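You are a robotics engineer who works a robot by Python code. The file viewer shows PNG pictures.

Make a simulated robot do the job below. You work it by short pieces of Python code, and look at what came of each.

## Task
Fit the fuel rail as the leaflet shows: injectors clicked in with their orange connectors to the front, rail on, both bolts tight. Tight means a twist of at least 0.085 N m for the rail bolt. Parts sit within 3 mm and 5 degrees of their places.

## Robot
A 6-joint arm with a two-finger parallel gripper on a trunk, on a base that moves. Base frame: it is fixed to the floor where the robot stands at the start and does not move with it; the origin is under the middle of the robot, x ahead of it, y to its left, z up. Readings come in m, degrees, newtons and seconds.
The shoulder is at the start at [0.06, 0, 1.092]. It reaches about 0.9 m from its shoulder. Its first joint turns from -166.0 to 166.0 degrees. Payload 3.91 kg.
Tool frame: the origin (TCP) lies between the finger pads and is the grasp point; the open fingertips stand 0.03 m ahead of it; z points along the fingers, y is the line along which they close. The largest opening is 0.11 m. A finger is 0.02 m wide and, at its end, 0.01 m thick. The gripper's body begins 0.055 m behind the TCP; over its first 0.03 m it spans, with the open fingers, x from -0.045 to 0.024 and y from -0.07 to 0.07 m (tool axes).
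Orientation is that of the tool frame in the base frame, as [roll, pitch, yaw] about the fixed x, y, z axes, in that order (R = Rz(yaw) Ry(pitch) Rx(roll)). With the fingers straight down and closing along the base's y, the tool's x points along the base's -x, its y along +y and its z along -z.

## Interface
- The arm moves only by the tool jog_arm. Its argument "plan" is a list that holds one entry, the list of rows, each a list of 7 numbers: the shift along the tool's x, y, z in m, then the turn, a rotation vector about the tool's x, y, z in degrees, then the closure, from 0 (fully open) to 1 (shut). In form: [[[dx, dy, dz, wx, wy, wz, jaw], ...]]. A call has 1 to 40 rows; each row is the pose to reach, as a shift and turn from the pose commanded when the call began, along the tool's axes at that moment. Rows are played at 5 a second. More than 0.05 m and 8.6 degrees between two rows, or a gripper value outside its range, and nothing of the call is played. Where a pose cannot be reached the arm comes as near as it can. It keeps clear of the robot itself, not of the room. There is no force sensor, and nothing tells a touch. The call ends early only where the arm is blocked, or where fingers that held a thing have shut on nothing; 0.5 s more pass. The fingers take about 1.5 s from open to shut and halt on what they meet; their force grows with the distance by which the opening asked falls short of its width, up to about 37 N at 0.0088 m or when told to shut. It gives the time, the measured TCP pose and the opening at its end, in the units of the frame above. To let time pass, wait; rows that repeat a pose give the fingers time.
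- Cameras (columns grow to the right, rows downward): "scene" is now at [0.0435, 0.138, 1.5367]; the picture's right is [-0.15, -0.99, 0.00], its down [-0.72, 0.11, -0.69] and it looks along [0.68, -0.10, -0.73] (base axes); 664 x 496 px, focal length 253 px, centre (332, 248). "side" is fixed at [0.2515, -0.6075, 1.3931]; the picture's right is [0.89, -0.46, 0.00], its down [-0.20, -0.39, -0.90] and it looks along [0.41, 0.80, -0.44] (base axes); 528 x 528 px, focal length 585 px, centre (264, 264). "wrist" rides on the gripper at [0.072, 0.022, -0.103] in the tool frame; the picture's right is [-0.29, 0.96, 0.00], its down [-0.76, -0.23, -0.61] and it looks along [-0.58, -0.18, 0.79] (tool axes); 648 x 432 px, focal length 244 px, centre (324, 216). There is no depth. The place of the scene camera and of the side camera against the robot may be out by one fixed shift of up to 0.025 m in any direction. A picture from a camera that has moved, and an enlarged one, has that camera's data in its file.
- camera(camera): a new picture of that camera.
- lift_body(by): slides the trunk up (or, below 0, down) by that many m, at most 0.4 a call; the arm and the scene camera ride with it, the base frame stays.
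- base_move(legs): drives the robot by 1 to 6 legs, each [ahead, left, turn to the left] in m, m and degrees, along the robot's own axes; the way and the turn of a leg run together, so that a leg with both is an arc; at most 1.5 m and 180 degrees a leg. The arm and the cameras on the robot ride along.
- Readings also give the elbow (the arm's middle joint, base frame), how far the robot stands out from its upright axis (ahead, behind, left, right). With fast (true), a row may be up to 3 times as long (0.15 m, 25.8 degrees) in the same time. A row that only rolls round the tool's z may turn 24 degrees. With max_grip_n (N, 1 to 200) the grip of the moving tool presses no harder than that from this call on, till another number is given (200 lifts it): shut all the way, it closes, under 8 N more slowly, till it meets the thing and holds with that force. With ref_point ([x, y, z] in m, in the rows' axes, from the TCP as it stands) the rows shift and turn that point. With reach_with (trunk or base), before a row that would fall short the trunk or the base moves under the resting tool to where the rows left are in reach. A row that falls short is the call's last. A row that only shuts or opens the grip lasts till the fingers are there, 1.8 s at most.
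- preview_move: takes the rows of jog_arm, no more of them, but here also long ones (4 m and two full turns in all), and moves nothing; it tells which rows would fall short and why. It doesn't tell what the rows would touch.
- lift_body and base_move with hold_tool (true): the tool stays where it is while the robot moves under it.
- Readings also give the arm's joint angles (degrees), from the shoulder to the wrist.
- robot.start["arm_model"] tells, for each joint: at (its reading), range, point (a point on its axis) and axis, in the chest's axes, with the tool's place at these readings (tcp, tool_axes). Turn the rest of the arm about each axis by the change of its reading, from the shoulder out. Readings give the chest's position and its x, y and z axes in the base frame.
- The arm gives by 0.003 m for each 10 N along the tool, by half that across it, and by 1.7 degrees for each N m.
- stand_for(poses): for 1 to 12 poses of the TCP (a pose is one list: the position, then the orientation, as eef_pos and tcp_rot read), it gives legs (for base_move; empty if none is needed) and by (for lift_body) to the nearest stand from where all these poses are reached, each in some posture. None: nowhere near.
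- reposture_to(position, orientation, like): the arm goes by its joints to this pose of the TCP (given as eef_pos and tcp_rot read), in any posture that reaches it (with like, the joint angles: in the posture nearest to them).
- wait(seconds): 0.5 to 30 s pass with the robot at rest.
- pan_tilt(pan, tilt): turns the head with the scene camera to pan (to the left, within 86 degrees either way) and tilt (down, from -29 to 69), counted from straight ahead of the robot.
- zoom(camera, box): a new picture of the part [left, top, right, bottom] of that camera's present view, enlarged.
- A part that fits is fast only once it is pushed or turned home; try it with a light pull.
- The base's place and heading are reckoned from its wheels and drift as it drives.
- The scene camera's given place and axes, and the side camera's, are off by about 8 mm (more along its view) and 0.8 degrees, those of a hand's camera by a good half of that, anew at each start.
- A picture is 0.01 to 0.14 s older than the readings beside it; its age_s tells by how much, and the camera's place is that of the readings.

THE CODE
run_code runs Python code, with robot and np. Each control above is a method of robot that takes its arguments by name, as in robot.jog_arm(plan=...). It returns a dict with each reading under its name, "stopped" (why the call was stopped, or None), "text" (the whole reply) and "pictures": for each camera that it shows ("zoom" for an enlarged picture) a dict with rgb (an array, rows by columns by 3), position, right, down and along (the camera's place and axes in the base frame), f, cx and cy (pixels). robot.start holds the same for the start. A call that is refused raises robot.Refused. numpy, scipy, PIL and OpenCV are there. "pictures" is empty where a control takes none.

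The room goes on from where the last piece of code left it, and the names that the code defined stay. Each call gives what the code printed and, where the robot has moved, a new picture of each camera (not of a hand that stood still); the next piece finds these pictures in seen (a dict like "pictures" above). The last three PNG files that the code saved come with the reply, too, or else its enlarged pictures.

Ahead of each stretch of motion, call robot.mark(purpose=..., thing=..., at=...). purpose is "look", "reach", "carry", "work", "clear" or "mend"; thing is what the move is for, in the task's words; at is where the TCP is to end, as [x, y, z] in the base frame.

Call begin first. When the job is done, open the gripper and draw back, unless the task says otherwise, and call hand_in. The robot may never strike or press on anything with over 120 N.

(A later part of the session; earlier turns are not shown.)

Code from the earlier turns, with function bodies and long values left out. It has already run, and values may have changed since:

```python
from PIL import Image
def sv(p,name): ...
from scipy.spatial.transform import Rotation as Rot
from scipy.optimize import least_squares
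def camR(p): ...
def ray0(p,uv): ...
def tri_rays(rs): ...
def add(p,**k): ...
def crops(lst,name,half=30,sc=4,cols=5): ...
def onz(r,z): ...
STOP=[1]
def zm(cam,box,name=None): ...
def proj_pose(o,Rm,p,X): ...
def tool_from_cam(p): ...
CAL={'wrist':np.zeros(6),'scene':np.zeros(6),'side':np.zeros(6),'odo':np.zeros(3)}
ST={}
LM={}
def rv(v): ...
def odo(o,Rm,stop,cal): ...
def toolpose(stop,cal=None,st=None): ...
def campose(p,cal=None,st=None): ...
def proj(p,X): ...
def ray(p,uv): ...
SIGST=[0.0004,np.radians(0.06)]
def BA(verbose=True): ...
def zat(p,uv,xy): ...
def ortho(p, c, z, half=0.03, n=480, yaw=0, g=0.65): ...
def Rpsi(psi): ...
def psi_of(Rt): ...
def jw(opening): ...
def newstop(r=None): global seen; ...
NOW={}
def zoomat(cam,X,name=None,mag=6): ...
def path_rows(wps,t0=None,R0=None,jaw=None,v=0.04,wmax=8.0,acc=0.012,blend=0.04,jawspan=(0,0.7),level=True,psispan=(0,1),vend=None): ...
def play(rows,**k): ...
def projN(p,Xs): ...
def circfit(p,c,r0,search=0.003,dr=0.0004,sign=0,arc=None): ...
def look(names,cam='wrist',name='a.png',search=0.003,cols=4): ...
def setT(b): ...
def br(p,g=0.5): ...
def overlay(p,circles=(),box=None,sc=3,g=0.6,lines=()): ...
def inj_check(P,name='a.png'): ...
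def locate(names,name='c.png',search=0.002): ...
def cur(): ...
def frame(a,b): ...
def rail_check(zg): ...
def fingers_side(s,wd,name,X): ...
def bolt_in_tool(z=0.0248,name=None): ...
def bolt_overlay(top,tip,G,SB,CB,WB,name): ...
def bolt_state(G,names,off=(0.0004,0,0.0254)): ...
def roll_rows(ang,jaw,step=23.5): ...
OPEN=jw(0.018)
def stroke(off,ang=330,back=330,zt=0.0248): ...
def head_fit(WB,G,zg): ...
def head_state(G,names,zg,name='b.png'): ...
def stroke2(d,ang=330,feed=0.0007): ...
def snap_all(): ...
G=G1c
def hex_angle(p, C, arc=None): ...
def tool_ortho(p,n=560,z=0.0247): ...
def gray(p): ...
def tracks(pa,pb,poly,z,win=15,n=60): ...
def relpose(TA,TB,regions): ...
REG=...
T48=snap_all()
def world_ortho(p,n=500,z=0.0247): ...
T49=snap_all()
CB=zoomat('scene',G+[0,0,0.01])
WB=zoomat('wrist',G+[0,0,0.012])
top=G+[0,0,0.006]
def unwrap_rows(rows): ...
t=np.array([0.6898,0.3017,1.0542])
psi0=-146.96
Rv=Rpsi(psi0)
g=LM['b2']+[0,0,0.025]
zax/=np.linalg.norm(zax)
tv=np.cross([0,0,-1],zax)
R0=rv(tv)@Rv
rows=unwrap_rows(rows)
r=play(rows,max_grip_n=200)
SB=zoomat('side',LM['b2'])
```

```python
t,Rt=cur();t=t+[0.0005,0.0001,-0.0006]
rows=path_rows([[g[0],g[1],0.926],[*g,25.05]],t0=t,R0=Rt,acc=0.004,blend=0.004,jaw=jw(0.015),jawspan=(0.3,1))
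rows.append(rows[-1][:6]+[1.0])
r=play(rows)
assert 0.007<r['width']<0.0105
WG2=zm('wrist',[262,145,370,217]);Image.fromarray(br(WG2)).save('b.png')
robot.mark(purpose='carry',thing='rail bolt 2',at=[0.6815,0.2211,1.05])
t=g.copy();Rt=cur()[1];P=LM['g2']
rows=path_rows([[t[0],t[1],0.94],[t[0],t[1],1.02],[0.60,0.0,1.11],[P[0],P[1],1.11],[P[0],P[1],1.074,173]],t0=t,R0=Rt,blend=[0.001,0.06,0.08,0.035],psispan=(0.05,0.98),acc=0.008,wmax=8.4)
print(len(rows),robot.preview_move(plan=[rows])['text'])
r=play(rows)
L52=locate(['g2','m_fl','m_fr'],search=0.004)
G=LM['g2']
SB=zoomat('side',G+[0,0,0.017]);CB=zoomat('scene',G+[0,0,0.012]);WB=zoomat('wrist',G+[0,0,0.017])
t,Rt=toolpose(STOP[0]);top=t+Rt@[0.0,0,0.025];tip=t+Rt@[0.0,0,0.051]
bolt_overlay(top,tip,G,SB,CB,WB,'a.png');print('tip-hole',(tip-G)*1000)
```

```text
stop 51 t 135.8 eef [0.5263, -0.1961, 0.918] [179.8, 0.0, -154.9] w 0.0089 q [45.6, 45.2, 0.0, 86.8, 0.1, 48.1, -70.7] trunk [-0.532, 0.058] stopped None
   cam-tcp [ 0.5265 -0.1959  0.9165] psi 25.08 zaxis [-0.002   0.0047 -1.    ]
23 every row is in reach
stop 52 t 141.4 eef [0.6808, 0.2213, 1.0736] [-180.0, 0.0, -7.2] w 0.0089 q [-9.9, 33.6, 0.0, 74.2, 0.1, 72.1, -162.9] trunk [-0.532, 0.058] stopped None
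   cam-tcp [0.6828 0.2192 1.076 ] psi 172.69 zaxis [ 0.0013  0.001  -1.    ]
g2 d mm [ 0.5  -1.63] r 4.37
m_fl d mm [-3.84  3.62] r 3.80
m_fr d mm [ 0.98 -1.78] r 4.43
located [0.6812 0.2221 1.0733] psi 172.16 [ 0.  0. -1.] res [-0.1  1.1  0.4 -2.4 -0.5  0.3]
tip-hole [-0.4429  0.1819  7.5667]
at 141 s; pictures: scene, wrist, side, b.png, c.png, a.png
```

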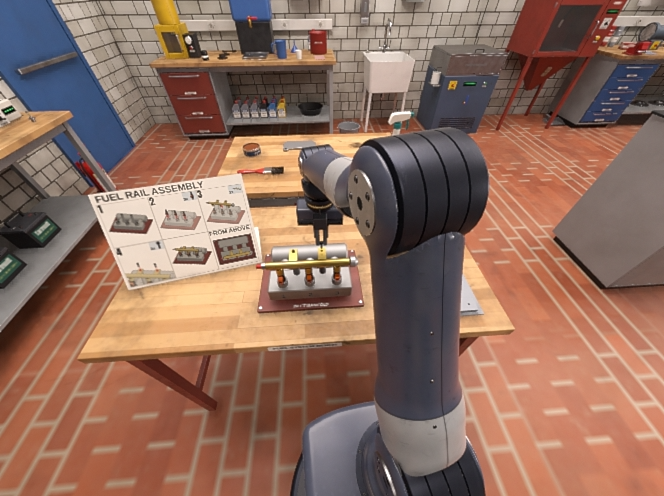

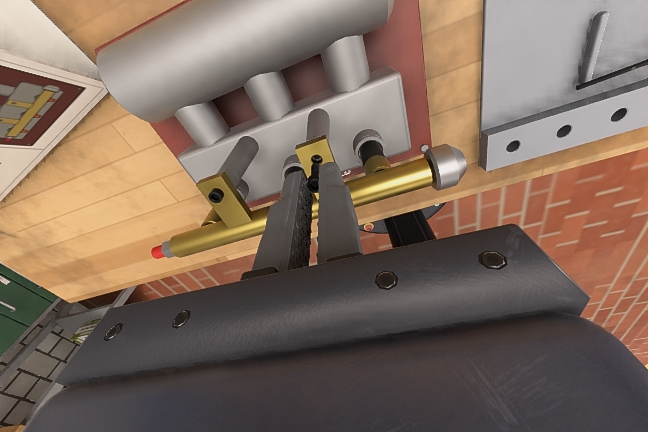

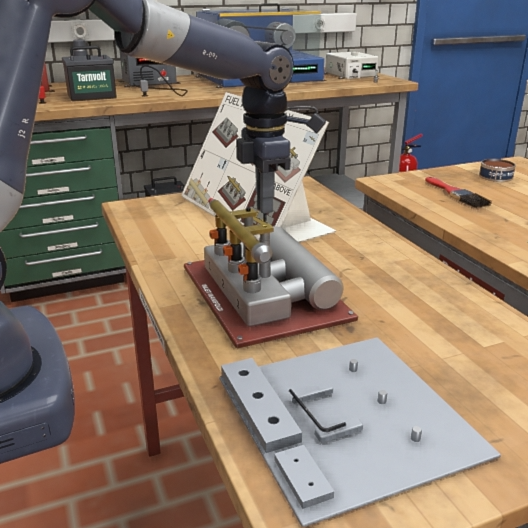

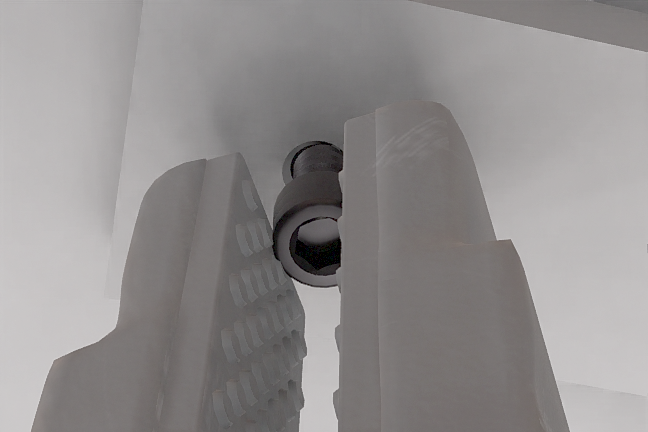

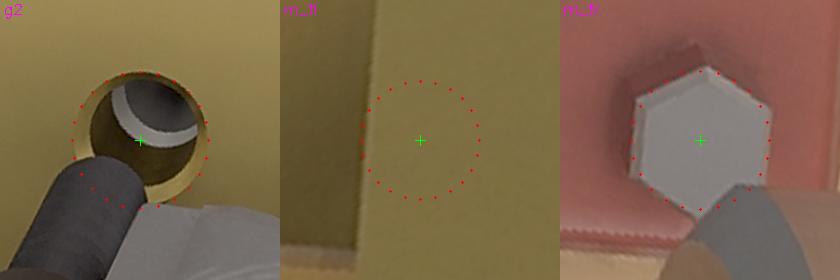

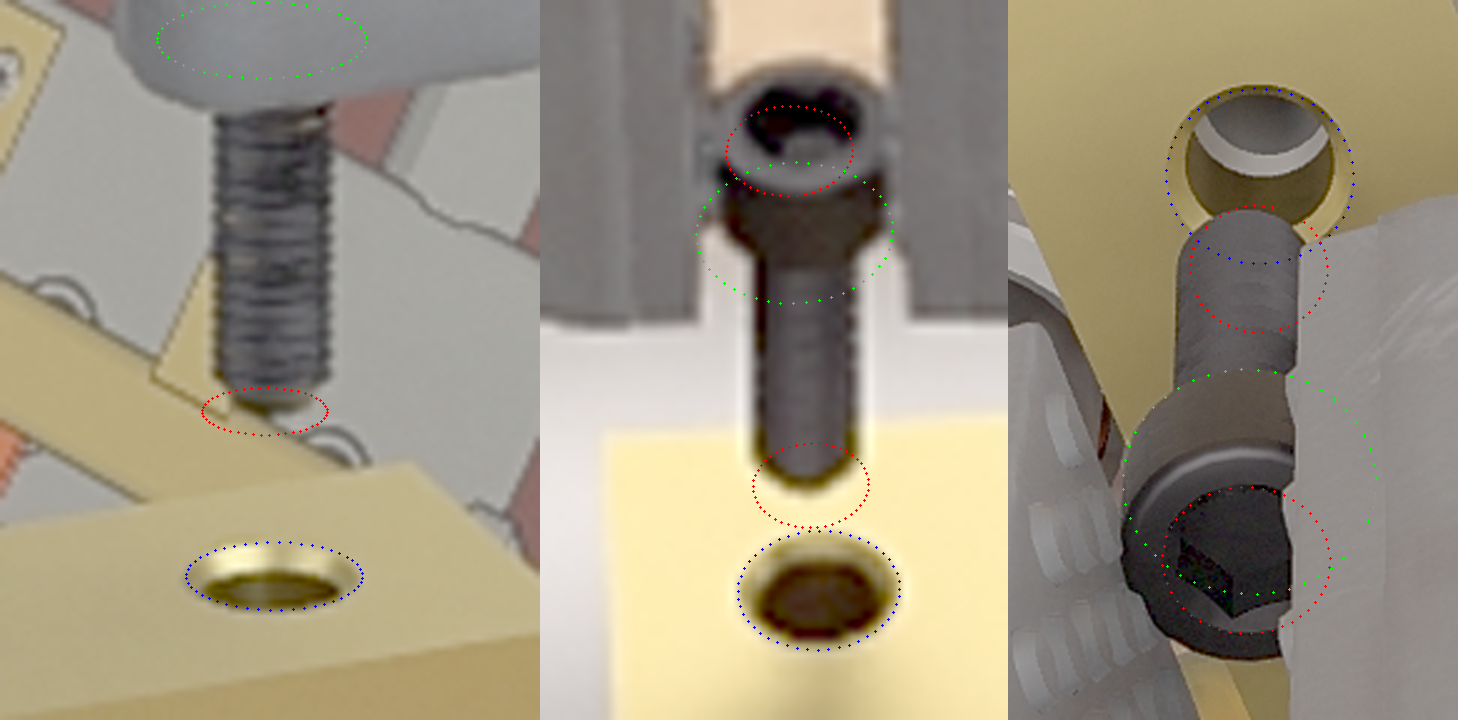

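```python
ST.pop(STOP[0]);
LM['bb']=np.r_[LM['q1'][:2],1.0206]
L52=locate(['g2','m_fr','bb'],search=0.003)
t,Rt=toolpose(STOP[0]);top=t+Rt@[0.0,0,0.0252];tip=t+Rt@[0.0,0,0.0512]
bolt_overlay(top,tip,G,SB,CB,WB,'a.png');print('tip-hole',(tip-G)*1000,Rt[:,2])
```

```text
g2 d mm [ 0.5  -1.63] r 4.37
m_fr d mm [ 0.98 -1.78] r 4.44
bb d mm [ 1.8  -2.09] r 3.25
located [0.6819 0.2207 1.0761] psi 172.90 [ 0.  0. -1.] res [-1.2 -4.3 -0.   0.5  1.   3.1]
tip-hole [ 0.0396 -0.3556 10.1398] [-0.0004  0.0036 -1.    ]
at 141 s; pictures: c.png, a.png
```

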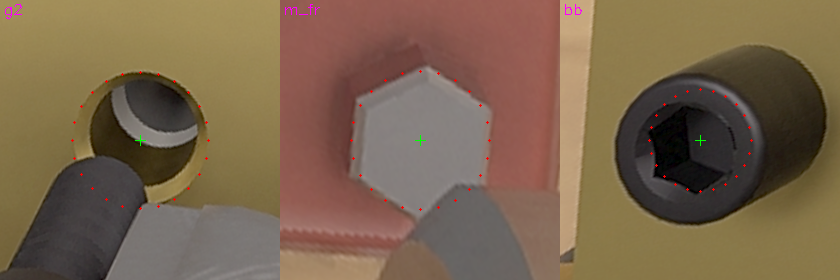

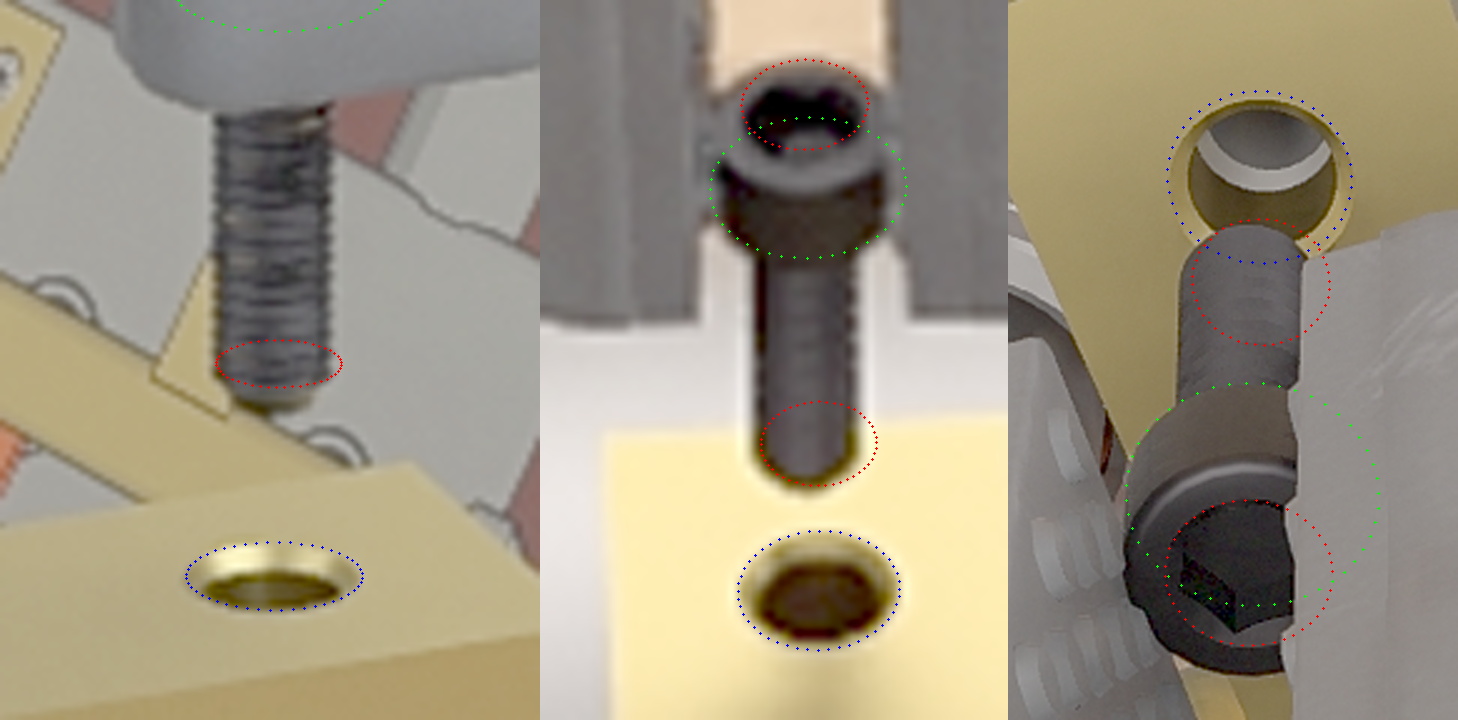

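```python
def snap2():
    return {'full':NOW['wrist'],'a':zm('wrist',[130,170,238,242]),'b':zm('wrist',[490,100,598,172]),'c':zm('wrist',[262,145,370,217])}
U52=snap2()
t,Rt=cur();P=t+[0.0,-0.00035,0]
rows=path_rows([[P[0],P[1],t[2]-0.004],[P[0],P[1],t[2]-0.027]],blend=0.002,v=0.005,acc=0.002)
r=play(rows)
U53=snap2()
SB=zoomat('side',G+[0,0,0.017]);CB=zoomat('scene',G+[0,0,0.012]);WB=zoomat('wrist',G+[0,0,0.012])
top=G+[0,0,0.0108];bolt_overlay(top,top-[0,0,0.026],G,SB,CB,WB,'a.png');SB53=SB
Image.fromarray(np.hstack([overlay(U['c'],[],[200,100,420,340],3,0.45) for U in(U52,U53)])).save('b.png')
```

```text
stop 53 t 143.2 eef [0.6806, 0.2215, 1.0506] [-180.0, 0.1, -7.2] w 0.0089 q [-9.9, 35.3, 0.0, 76.0, 0.1, 68.6, -162.9] trunk [-0.532, 0.058] stopped None
   cam-tcp [0.6816 0.2206 1.0507] psi 172.82 zaxis [-0.      0.0011 -1.    ]
at 143 s; pictures: scene, wrist, side, a.png, b.png
```

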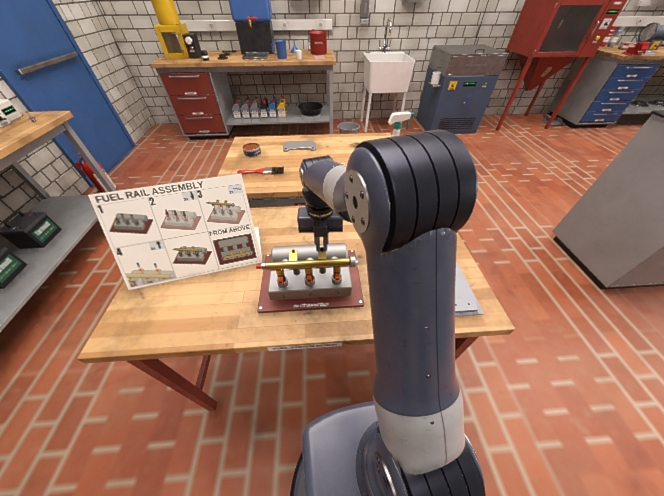

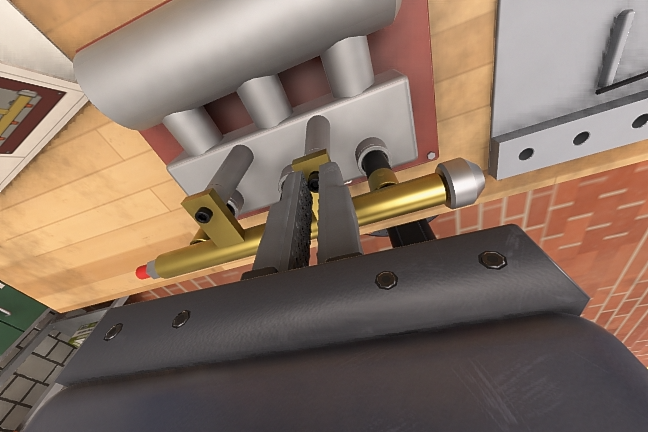

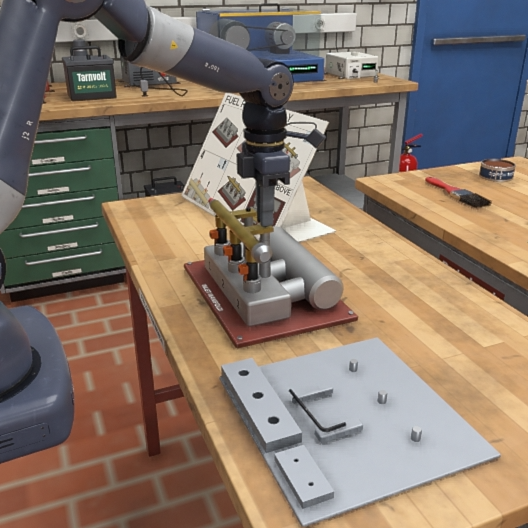

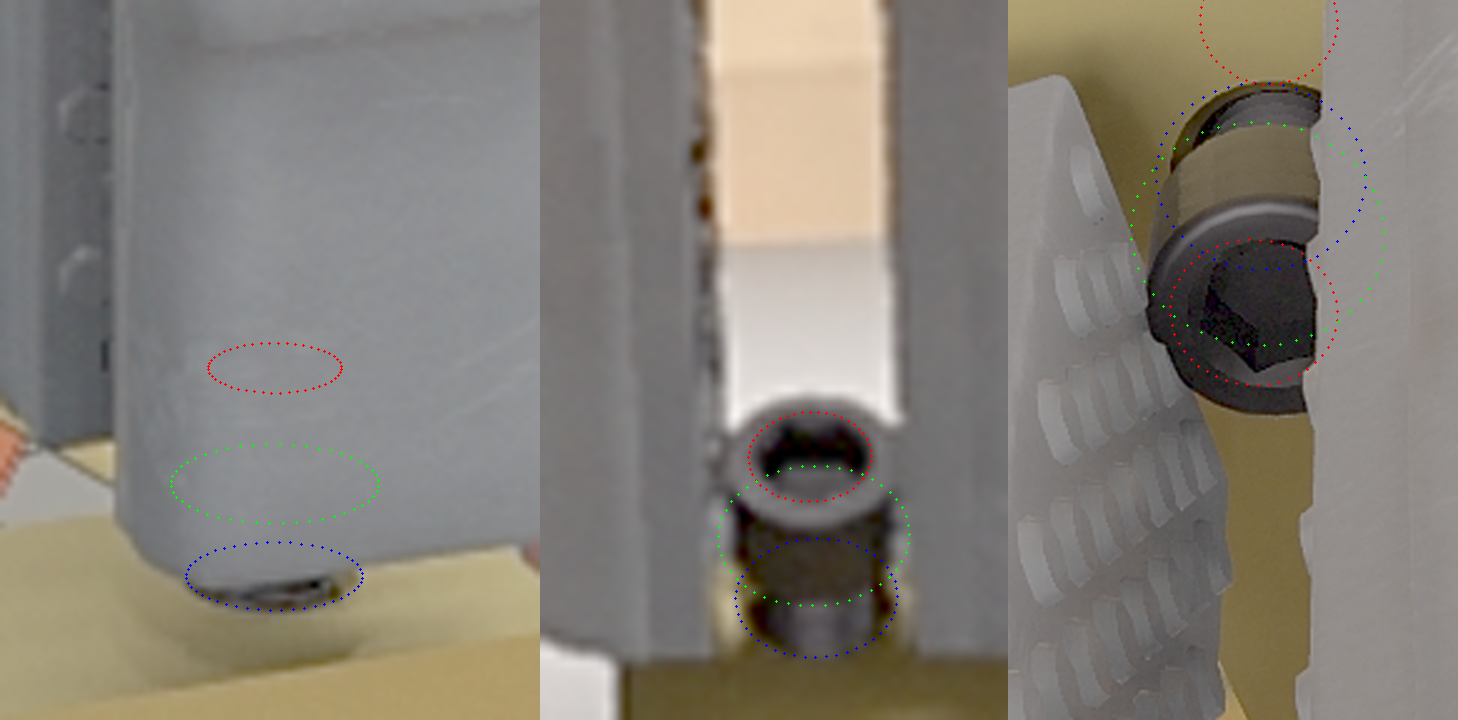

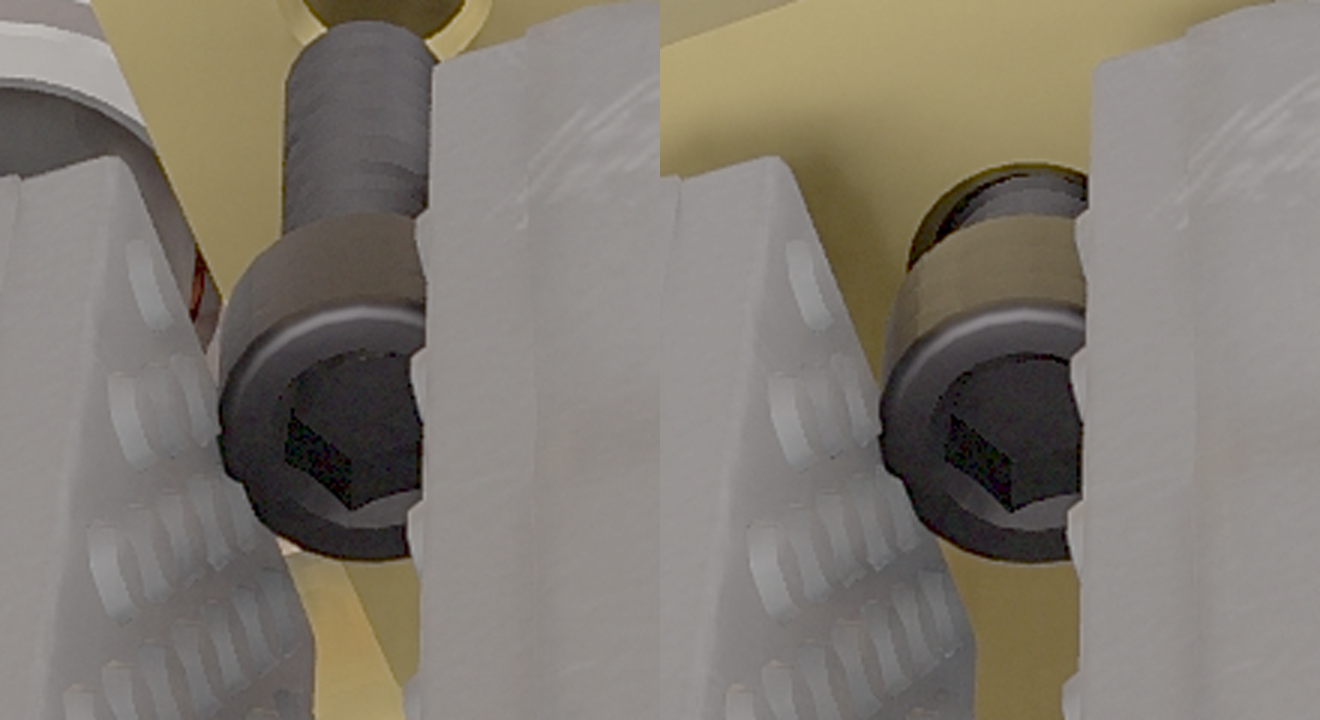

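```python
robot.mark(purpose='work',thing='rail bolt 2',at=[0.6815,0.2211,1.047])
r=play([[0,0,d,0,0,0,1.0] for d in (0.002,0.004,0.0055)])
U54=snap2()
REG2=[('full',[(440,222),(640,150),(640,300),(590,295),(520,220)],0.0),('full',[(485,100),(645,60),(645,140),(485,185)],0.883),
      ('full',[(130,260),(180,195),(220,190),(250,240),(160,285),(130,285)],1.012),('full',[(420,145),(442,145),(442,165),(420,165)],0.876),
      ('a',[(280,90),(640,90),(640,420),(280,420)],1.015),('b',[(20,150),(630,150),(630,420),(20,420)],0.883)]
relpose(U53,U54,REG2)
SB=zoomat('side',G+[0,0,0.017]);CB=zoomat('scene',G+[0,0,0.012]);WB=zoomat('wrist',G+[0,0,0.012])
top=G+[0,0,0.0108];bolt_overlay(top,top-[0,0,0.026],G,SB,CB,WB,'a.png')
Image.fromarray(np.hstack([overlay(U['c'],[],[200,100,420,340],3,0.45) for U in(U53,U54)])).save('b.png')
```

```text
stop 54 t 144.0 eef [0.6805, 0.2215, 1.0505] [-179.8, -0.2, -7.3] w 0.0089 q [-9.9, 35.3, 0.0, 76.0, 0.1, 68.4, -162.9] trunk [-0.532, 0.058] stopped None
   cam-tcp [0.6833 0.2211 1.0506] psi 172.71 zaxis [ 0.0047  0.0011 -1.    ]
101 pts, px 0.081 dt mm [-0.0193 -0.0267 -0.0487] drot deg [ 0.0653 -0.1755 -0.0275] +- 0.003 => N m -0.016
at 144 s; pictures: scene, wrist, side, a.png, b.png
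```

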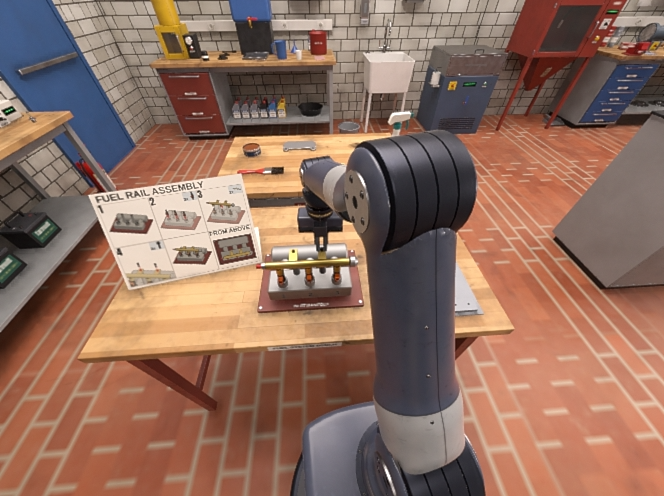

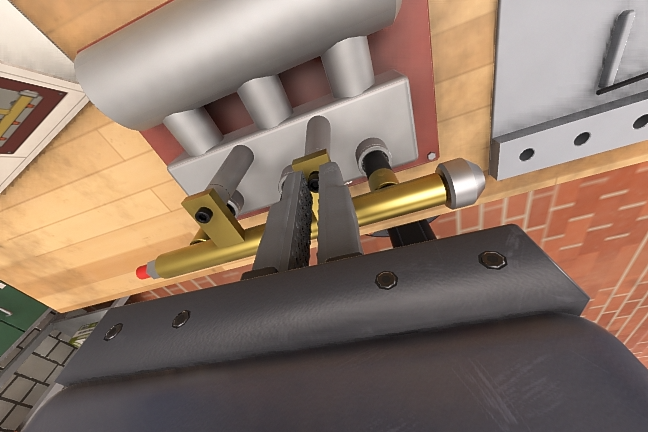

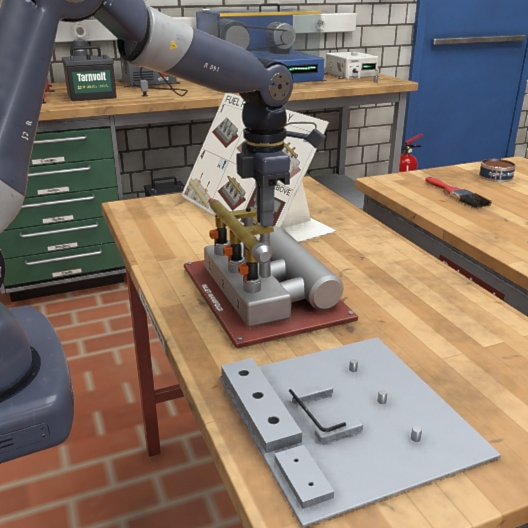

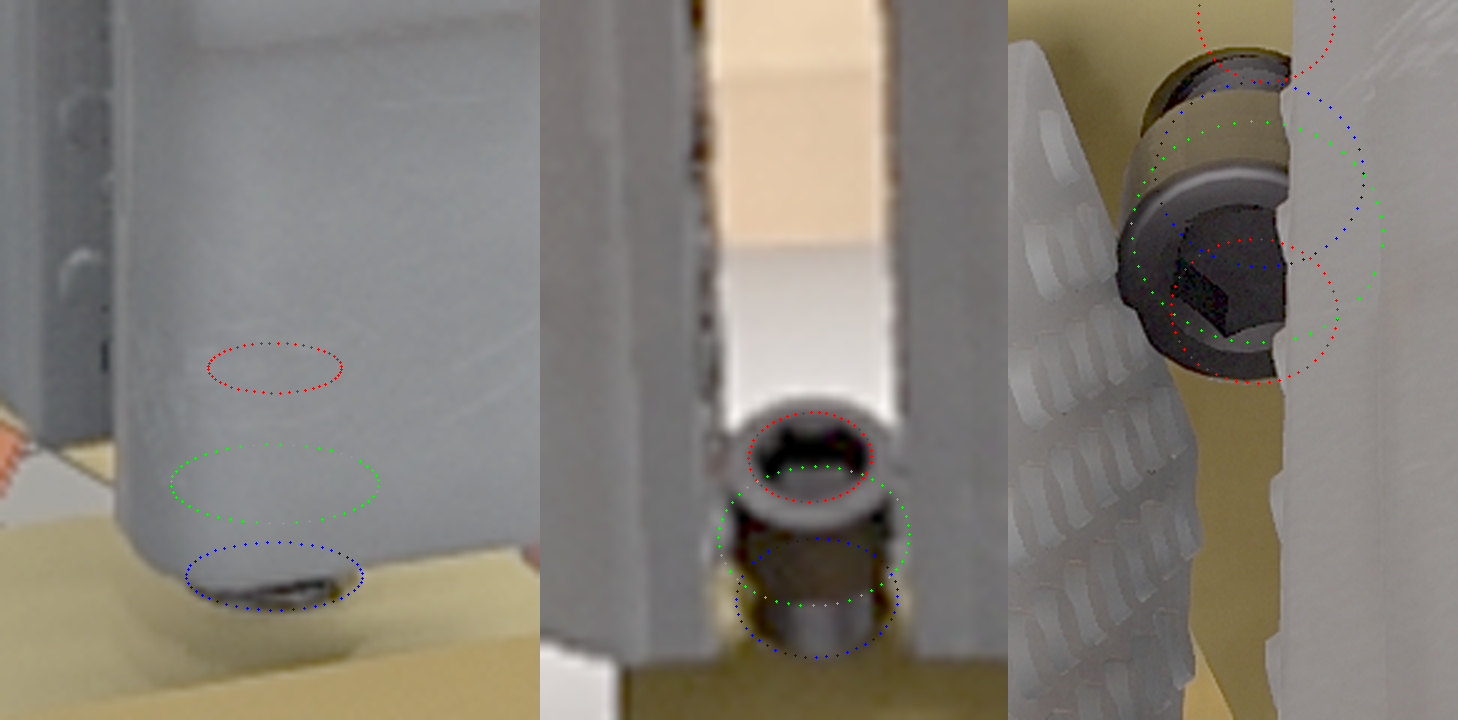

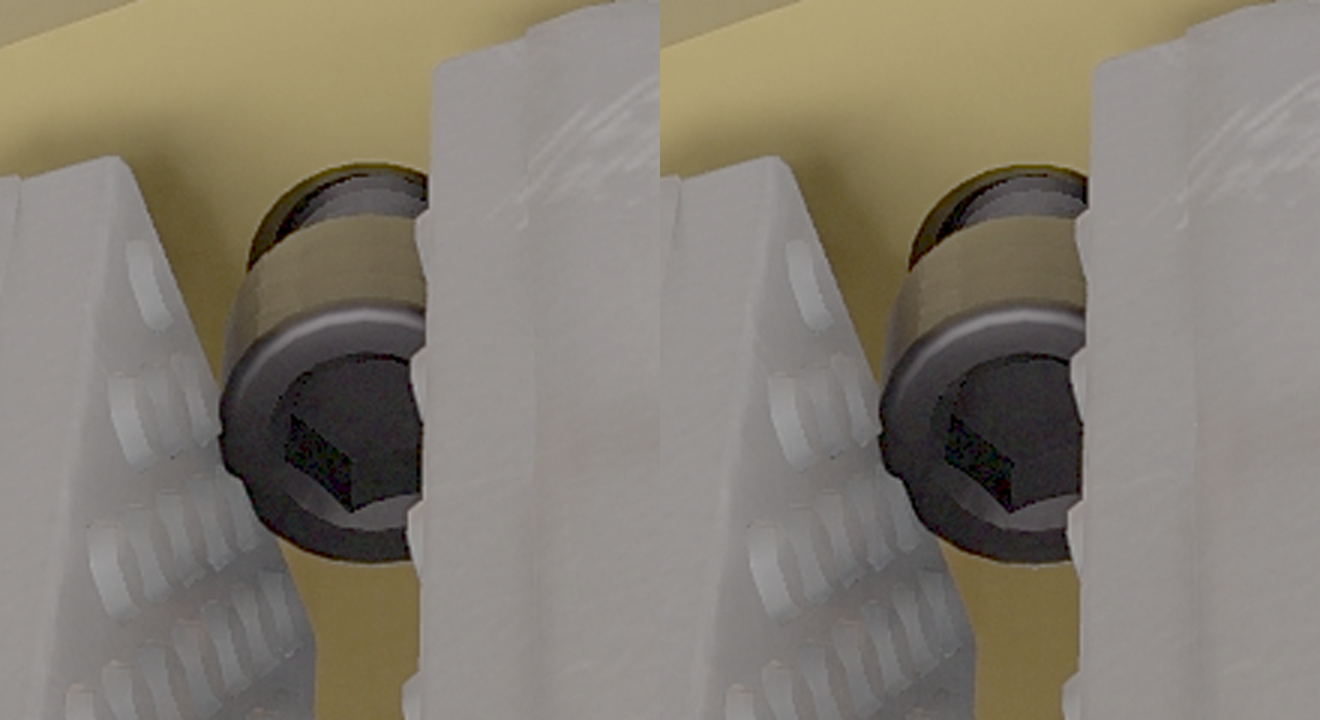

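```python
G2c=np.r_[LM['q2'][:2],LM['g2'][2]]
def head_state2(G,zg,name='b.png',zt=None):
    # head measured directly in the wrist view; hand height from the side view of the fingers is not needed, readings are averaged
    s=STOP[0];t,Rt=toolpose(s)
    SB=zoomat('side',G+[0,0,0.015]);CB=zoomat('scene',G+[0,0,0.01]);WB=zm('wrist',[262,145,370,217])
    X=t+Rt@[0,0,0.025];C=head_fit(WB,X,X[2]);uv=proj(WB,C)
    obs=[(WB,np.r_[G[:2],zg],uv)]
    if zt is not None:
        for P,kind in zt:
            p=zoomat('wrist',P)
            Cc=head_fit(p,P+(C-np.r_[G[:2],zg]),P[2]+C[2]-zg) if kind=='head' else circfit(p,P+(C-np.r_[G[:2],zg]),0.0043,0.002,sign=1)[0]
            obs.append((p,P,proj(p,Cc)))
    def f(x):
        res=[]
        for p,P,u in obs:
            o,Rm=campose(p,CAL,{s:x});res+=list((proj_pose(o,Rm,p,P)-u)/np.hypot(0.6,0.00015*p['f']/np.linalg.norm(P-o)))
        return np.r_[res,x/np.r_[[0.0008]*3,[SIGST[1]]*3]]
    q=least_squares(f,np.zeros(6),x_scale=0.001,loss='cauchy',f_scale=3);ST[s]=q.x;t,Rt=toolpose(s)
    C=onz(ray(WB,uv),zg);off=Rt.T@(C-t)
    print('hand',t,'head in tool',off*1000,'res',np.round(q.fun,1))
    bolt_overlay(C,C-[0,0,0.026],G,SB,CB,WB,name)
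    return SB,CB,WB,off,C
rows=[[0,0,-0.003,0,0,0,1.0],[0,0,-0.0056,0,0,0,1.0]]+[[0,0,-0.0056,0,0,q[5],1.0] for q in roll_rows(328,1.0)]
r=play(rows)
WE=zm('wrist',[262,145,370,217])
r=play([[0,0,0,0,0,0,OPEN]]+roll_rows(-330,OPEN))
ZT=[(LM['bb'],'head'),(LM['m_fr'],'screw')]
hs=head_state2(G2c,1.0245,'b.png',ZT)
Image.fromarray(np.hstack([tool_ortho(U54['c']),tool_ortho(WE)])).save('a.png')
```

```text
stop 55 t 147.8 eef [0.6805, 0.2219, 1.0502] [-179.8, 0.0, 25.1] w 0.0089 q [-9.8, 35.4, 0.0, 76.0, 0.3, 68.7, 164.7] trunk [-0.532, 0.058] stopped None
   cam-tcp [0.6822 0.2218 1.0485] psi -154.93 zaxis [-0.0031  0.0041 -1.    ]
stop 56 t 151.8 eef [0.6804, 0.2222, 1.0491] [179.8, -0.2, -5.0] w 0.0176 q [-10.0, 35.4, 0.0, 76.3, -0.2, 68.2, -165.0] trunk [-0.532, 0.058] stopped None
   cam-tcp [0.6812 0.221  1.0486] psi 175.01 zaxis [-0.0008 -0.0024 -1.    ]
hand [0.6818 0.2205 1.0485] head in tool [-0.3519 -0.646  23.9507] res [ 0.3 -0.2 -0.2 -0.1 -0.   0.2  0.8 -0.6 -0.2  0.1  0.2 -0.4]
at 152 s; pictures: scene, wrist, side, b.png, a.png
```

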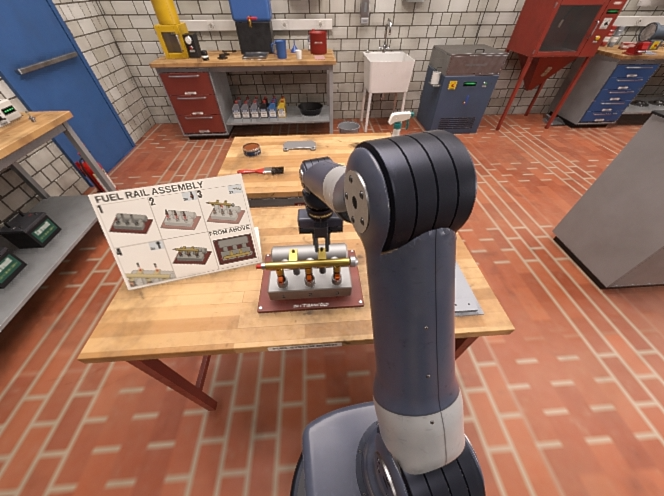

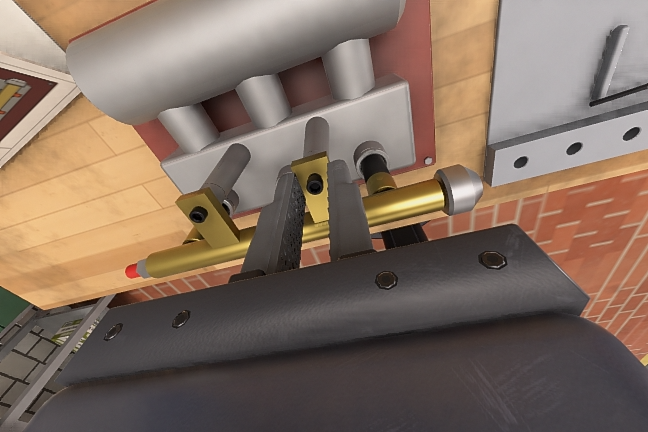

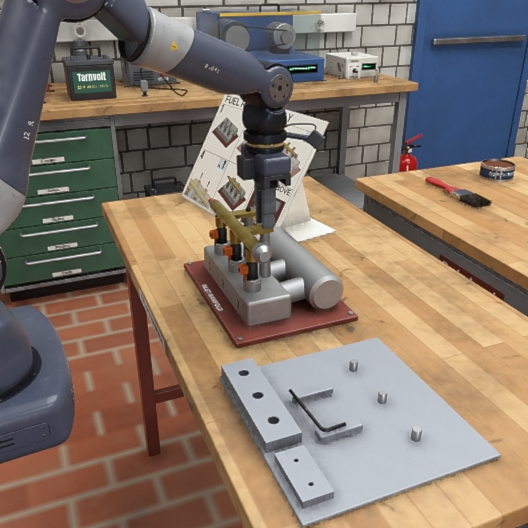

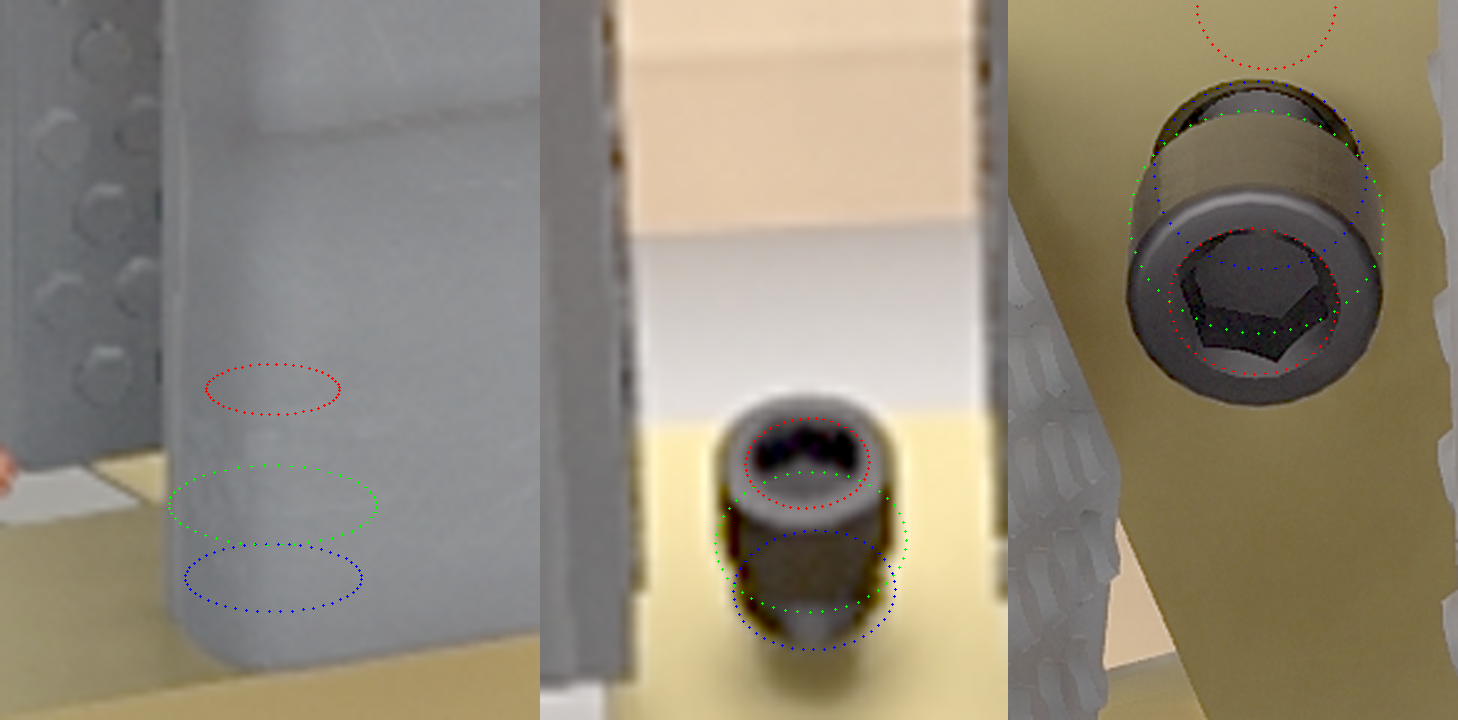

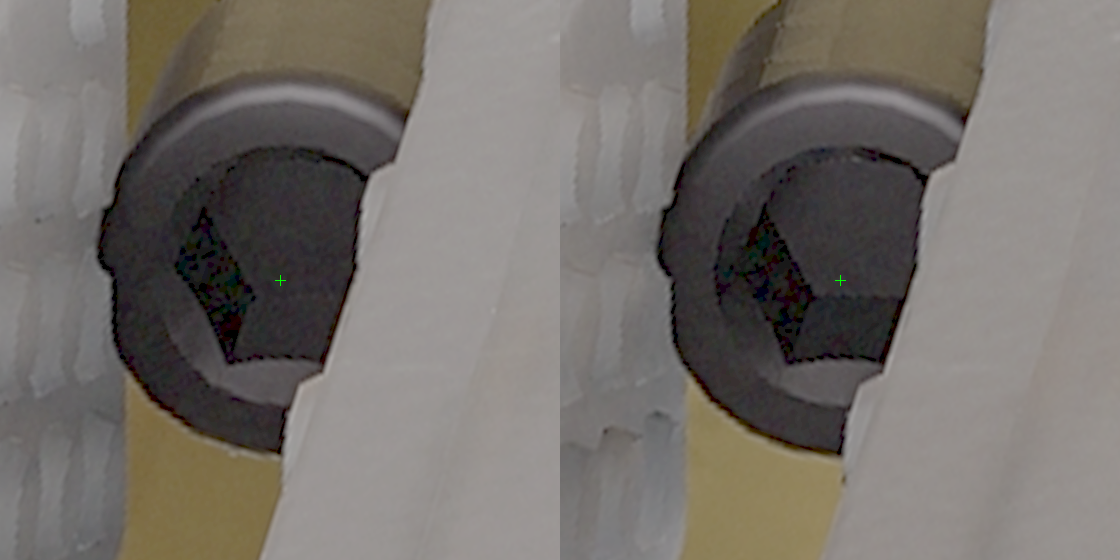

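```python
zg=1.0245
for k,nm in enumerate(('a.png','b.png','c.png')):
    off=hs[3];assert np.hypot(*off[:2])<0.002
    d=np.clip([off[0]*0.5,off[1]*0.5,(off[2]-0.0249)*0.7],-0.0006,0.0006)
    r=play(stroke2(d,330,feed=0.00092))
    assert r['stopped'] is None and r['width']>0.007
    r=play([[0,0,0,0,0,0,OPEN]]+roll_rows(-330,OPEN))
    zg-=0.000917
    hs=head_state2(G2c,zg,nm,ZT)
```

```text
stop 57 t 156.3 eef [0.6803, 0.2211, 1.0475] [-180.0, 0.0, 25.0] w 0.0085 q [-10.0, 35.4, 0.0, 76.3, 0.0, 68.2, 164.9] trunk [-0.532, 0.058] stopped None
   cam-tcp [0.6821 0.2212 1.049 ] psi -154.97 zaxis [ 0.0002 -0.0004 -1.    ]
stop 58 t 160.3 eef [0.68, 0.221, 1.0485] [-179.9, 0.2, -5.0] w 0.0185 q [-9.9, 35.5, 0.0, 76.1, 0.1, 68.6, -165.1] trunk [-0.532, 0.058] stopped None
   cam-tcp [0.6834 0.2208 1.0488] psi 174.95 zaxis [-0.0026  0.0005 -1.    ]
hand [0.6818 0.2208 1.0491] head in tool [-0.3344 -0.2405 25.5265] res [ 0.  -0.5  0.1  0.3 -0.   0.4 -2.  -0.   0.4  0.2  0.8 -0.2]
stop 59 t 164.8 eef [0.68, 0.2222, 1.0471] [-179.9, -0.2, 24.6] w 0.009 q [-10.0, 35.5, 0.0, 76.4, 0.1, 68.0, 165.2] trunk [-0.532, 0.058] stopped None
   cam-tcp [0.6811 0.2207 1.0469] psi -155.35 zaxis [-0.0015  0.0029 -1.    ]
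stop 60 t 168.8 eef [0.6809, 0.2229, 1.0472] [179.9, 0.0, -4.9] w 0.0178 q [-10.1, 35.5, 0.0, 76.3, -0.2, 68.1, -165.1] trunk [-0.532, 0.058] stopped None
   cam-tcp [0.6825 0.2206 1.0468] psi 175.23 zaxis [ 0.0015 -0.0059 -1.    ]
hand [0.682  0.2212 1.0475] head in tool [-0.6553  0.0084 24.8167] res [ 0.3 -0.6 -0.2  0.5 -0.2  0.3 -0.6  0.7  0.8  0.8  0.4 -0.3]
stop 61 t 173.1 eef [0.6799, 0.2215, 1.0475] [179.8, 0.0, 25.0] w 0.0082 q [-10.1, 35.5, 0.0, 76.4, -0.2, 68.0, 165.2] trunk [-0.532, 0.058] stopped None
   cam-tcp [0.6837 0.2214 1.0463] psi -155.12 zaxis [ 0.0017 -0.0027 -1.    ]
stop 62 t 177.1 eef [0.6803, 0.2216, 1.0472] [179.9, 0.1, -5.0] w 0.0182 q [-10.0, 35.6, 0.0, 76.2, 0.0, 68.2, -165.0] trunk [-0.532, 0.058] stopped None
   cam-tcp [0.6835 0.2204 1.0466] psi 174.89 zaxis [-0.0024 -0.0024 -1.    ]
hand [0.6821 0.221  1.0466] head in tool [-0.6408 -0.0234 24.8932] res [-0.2 -0.5  0.3  0.6 -0.2  0.1 -1.8  0.8  0.   0.6  0.2  0.3]
at 177 s; pictures: scene, wrist, side, a.png, b.png, c.png
```

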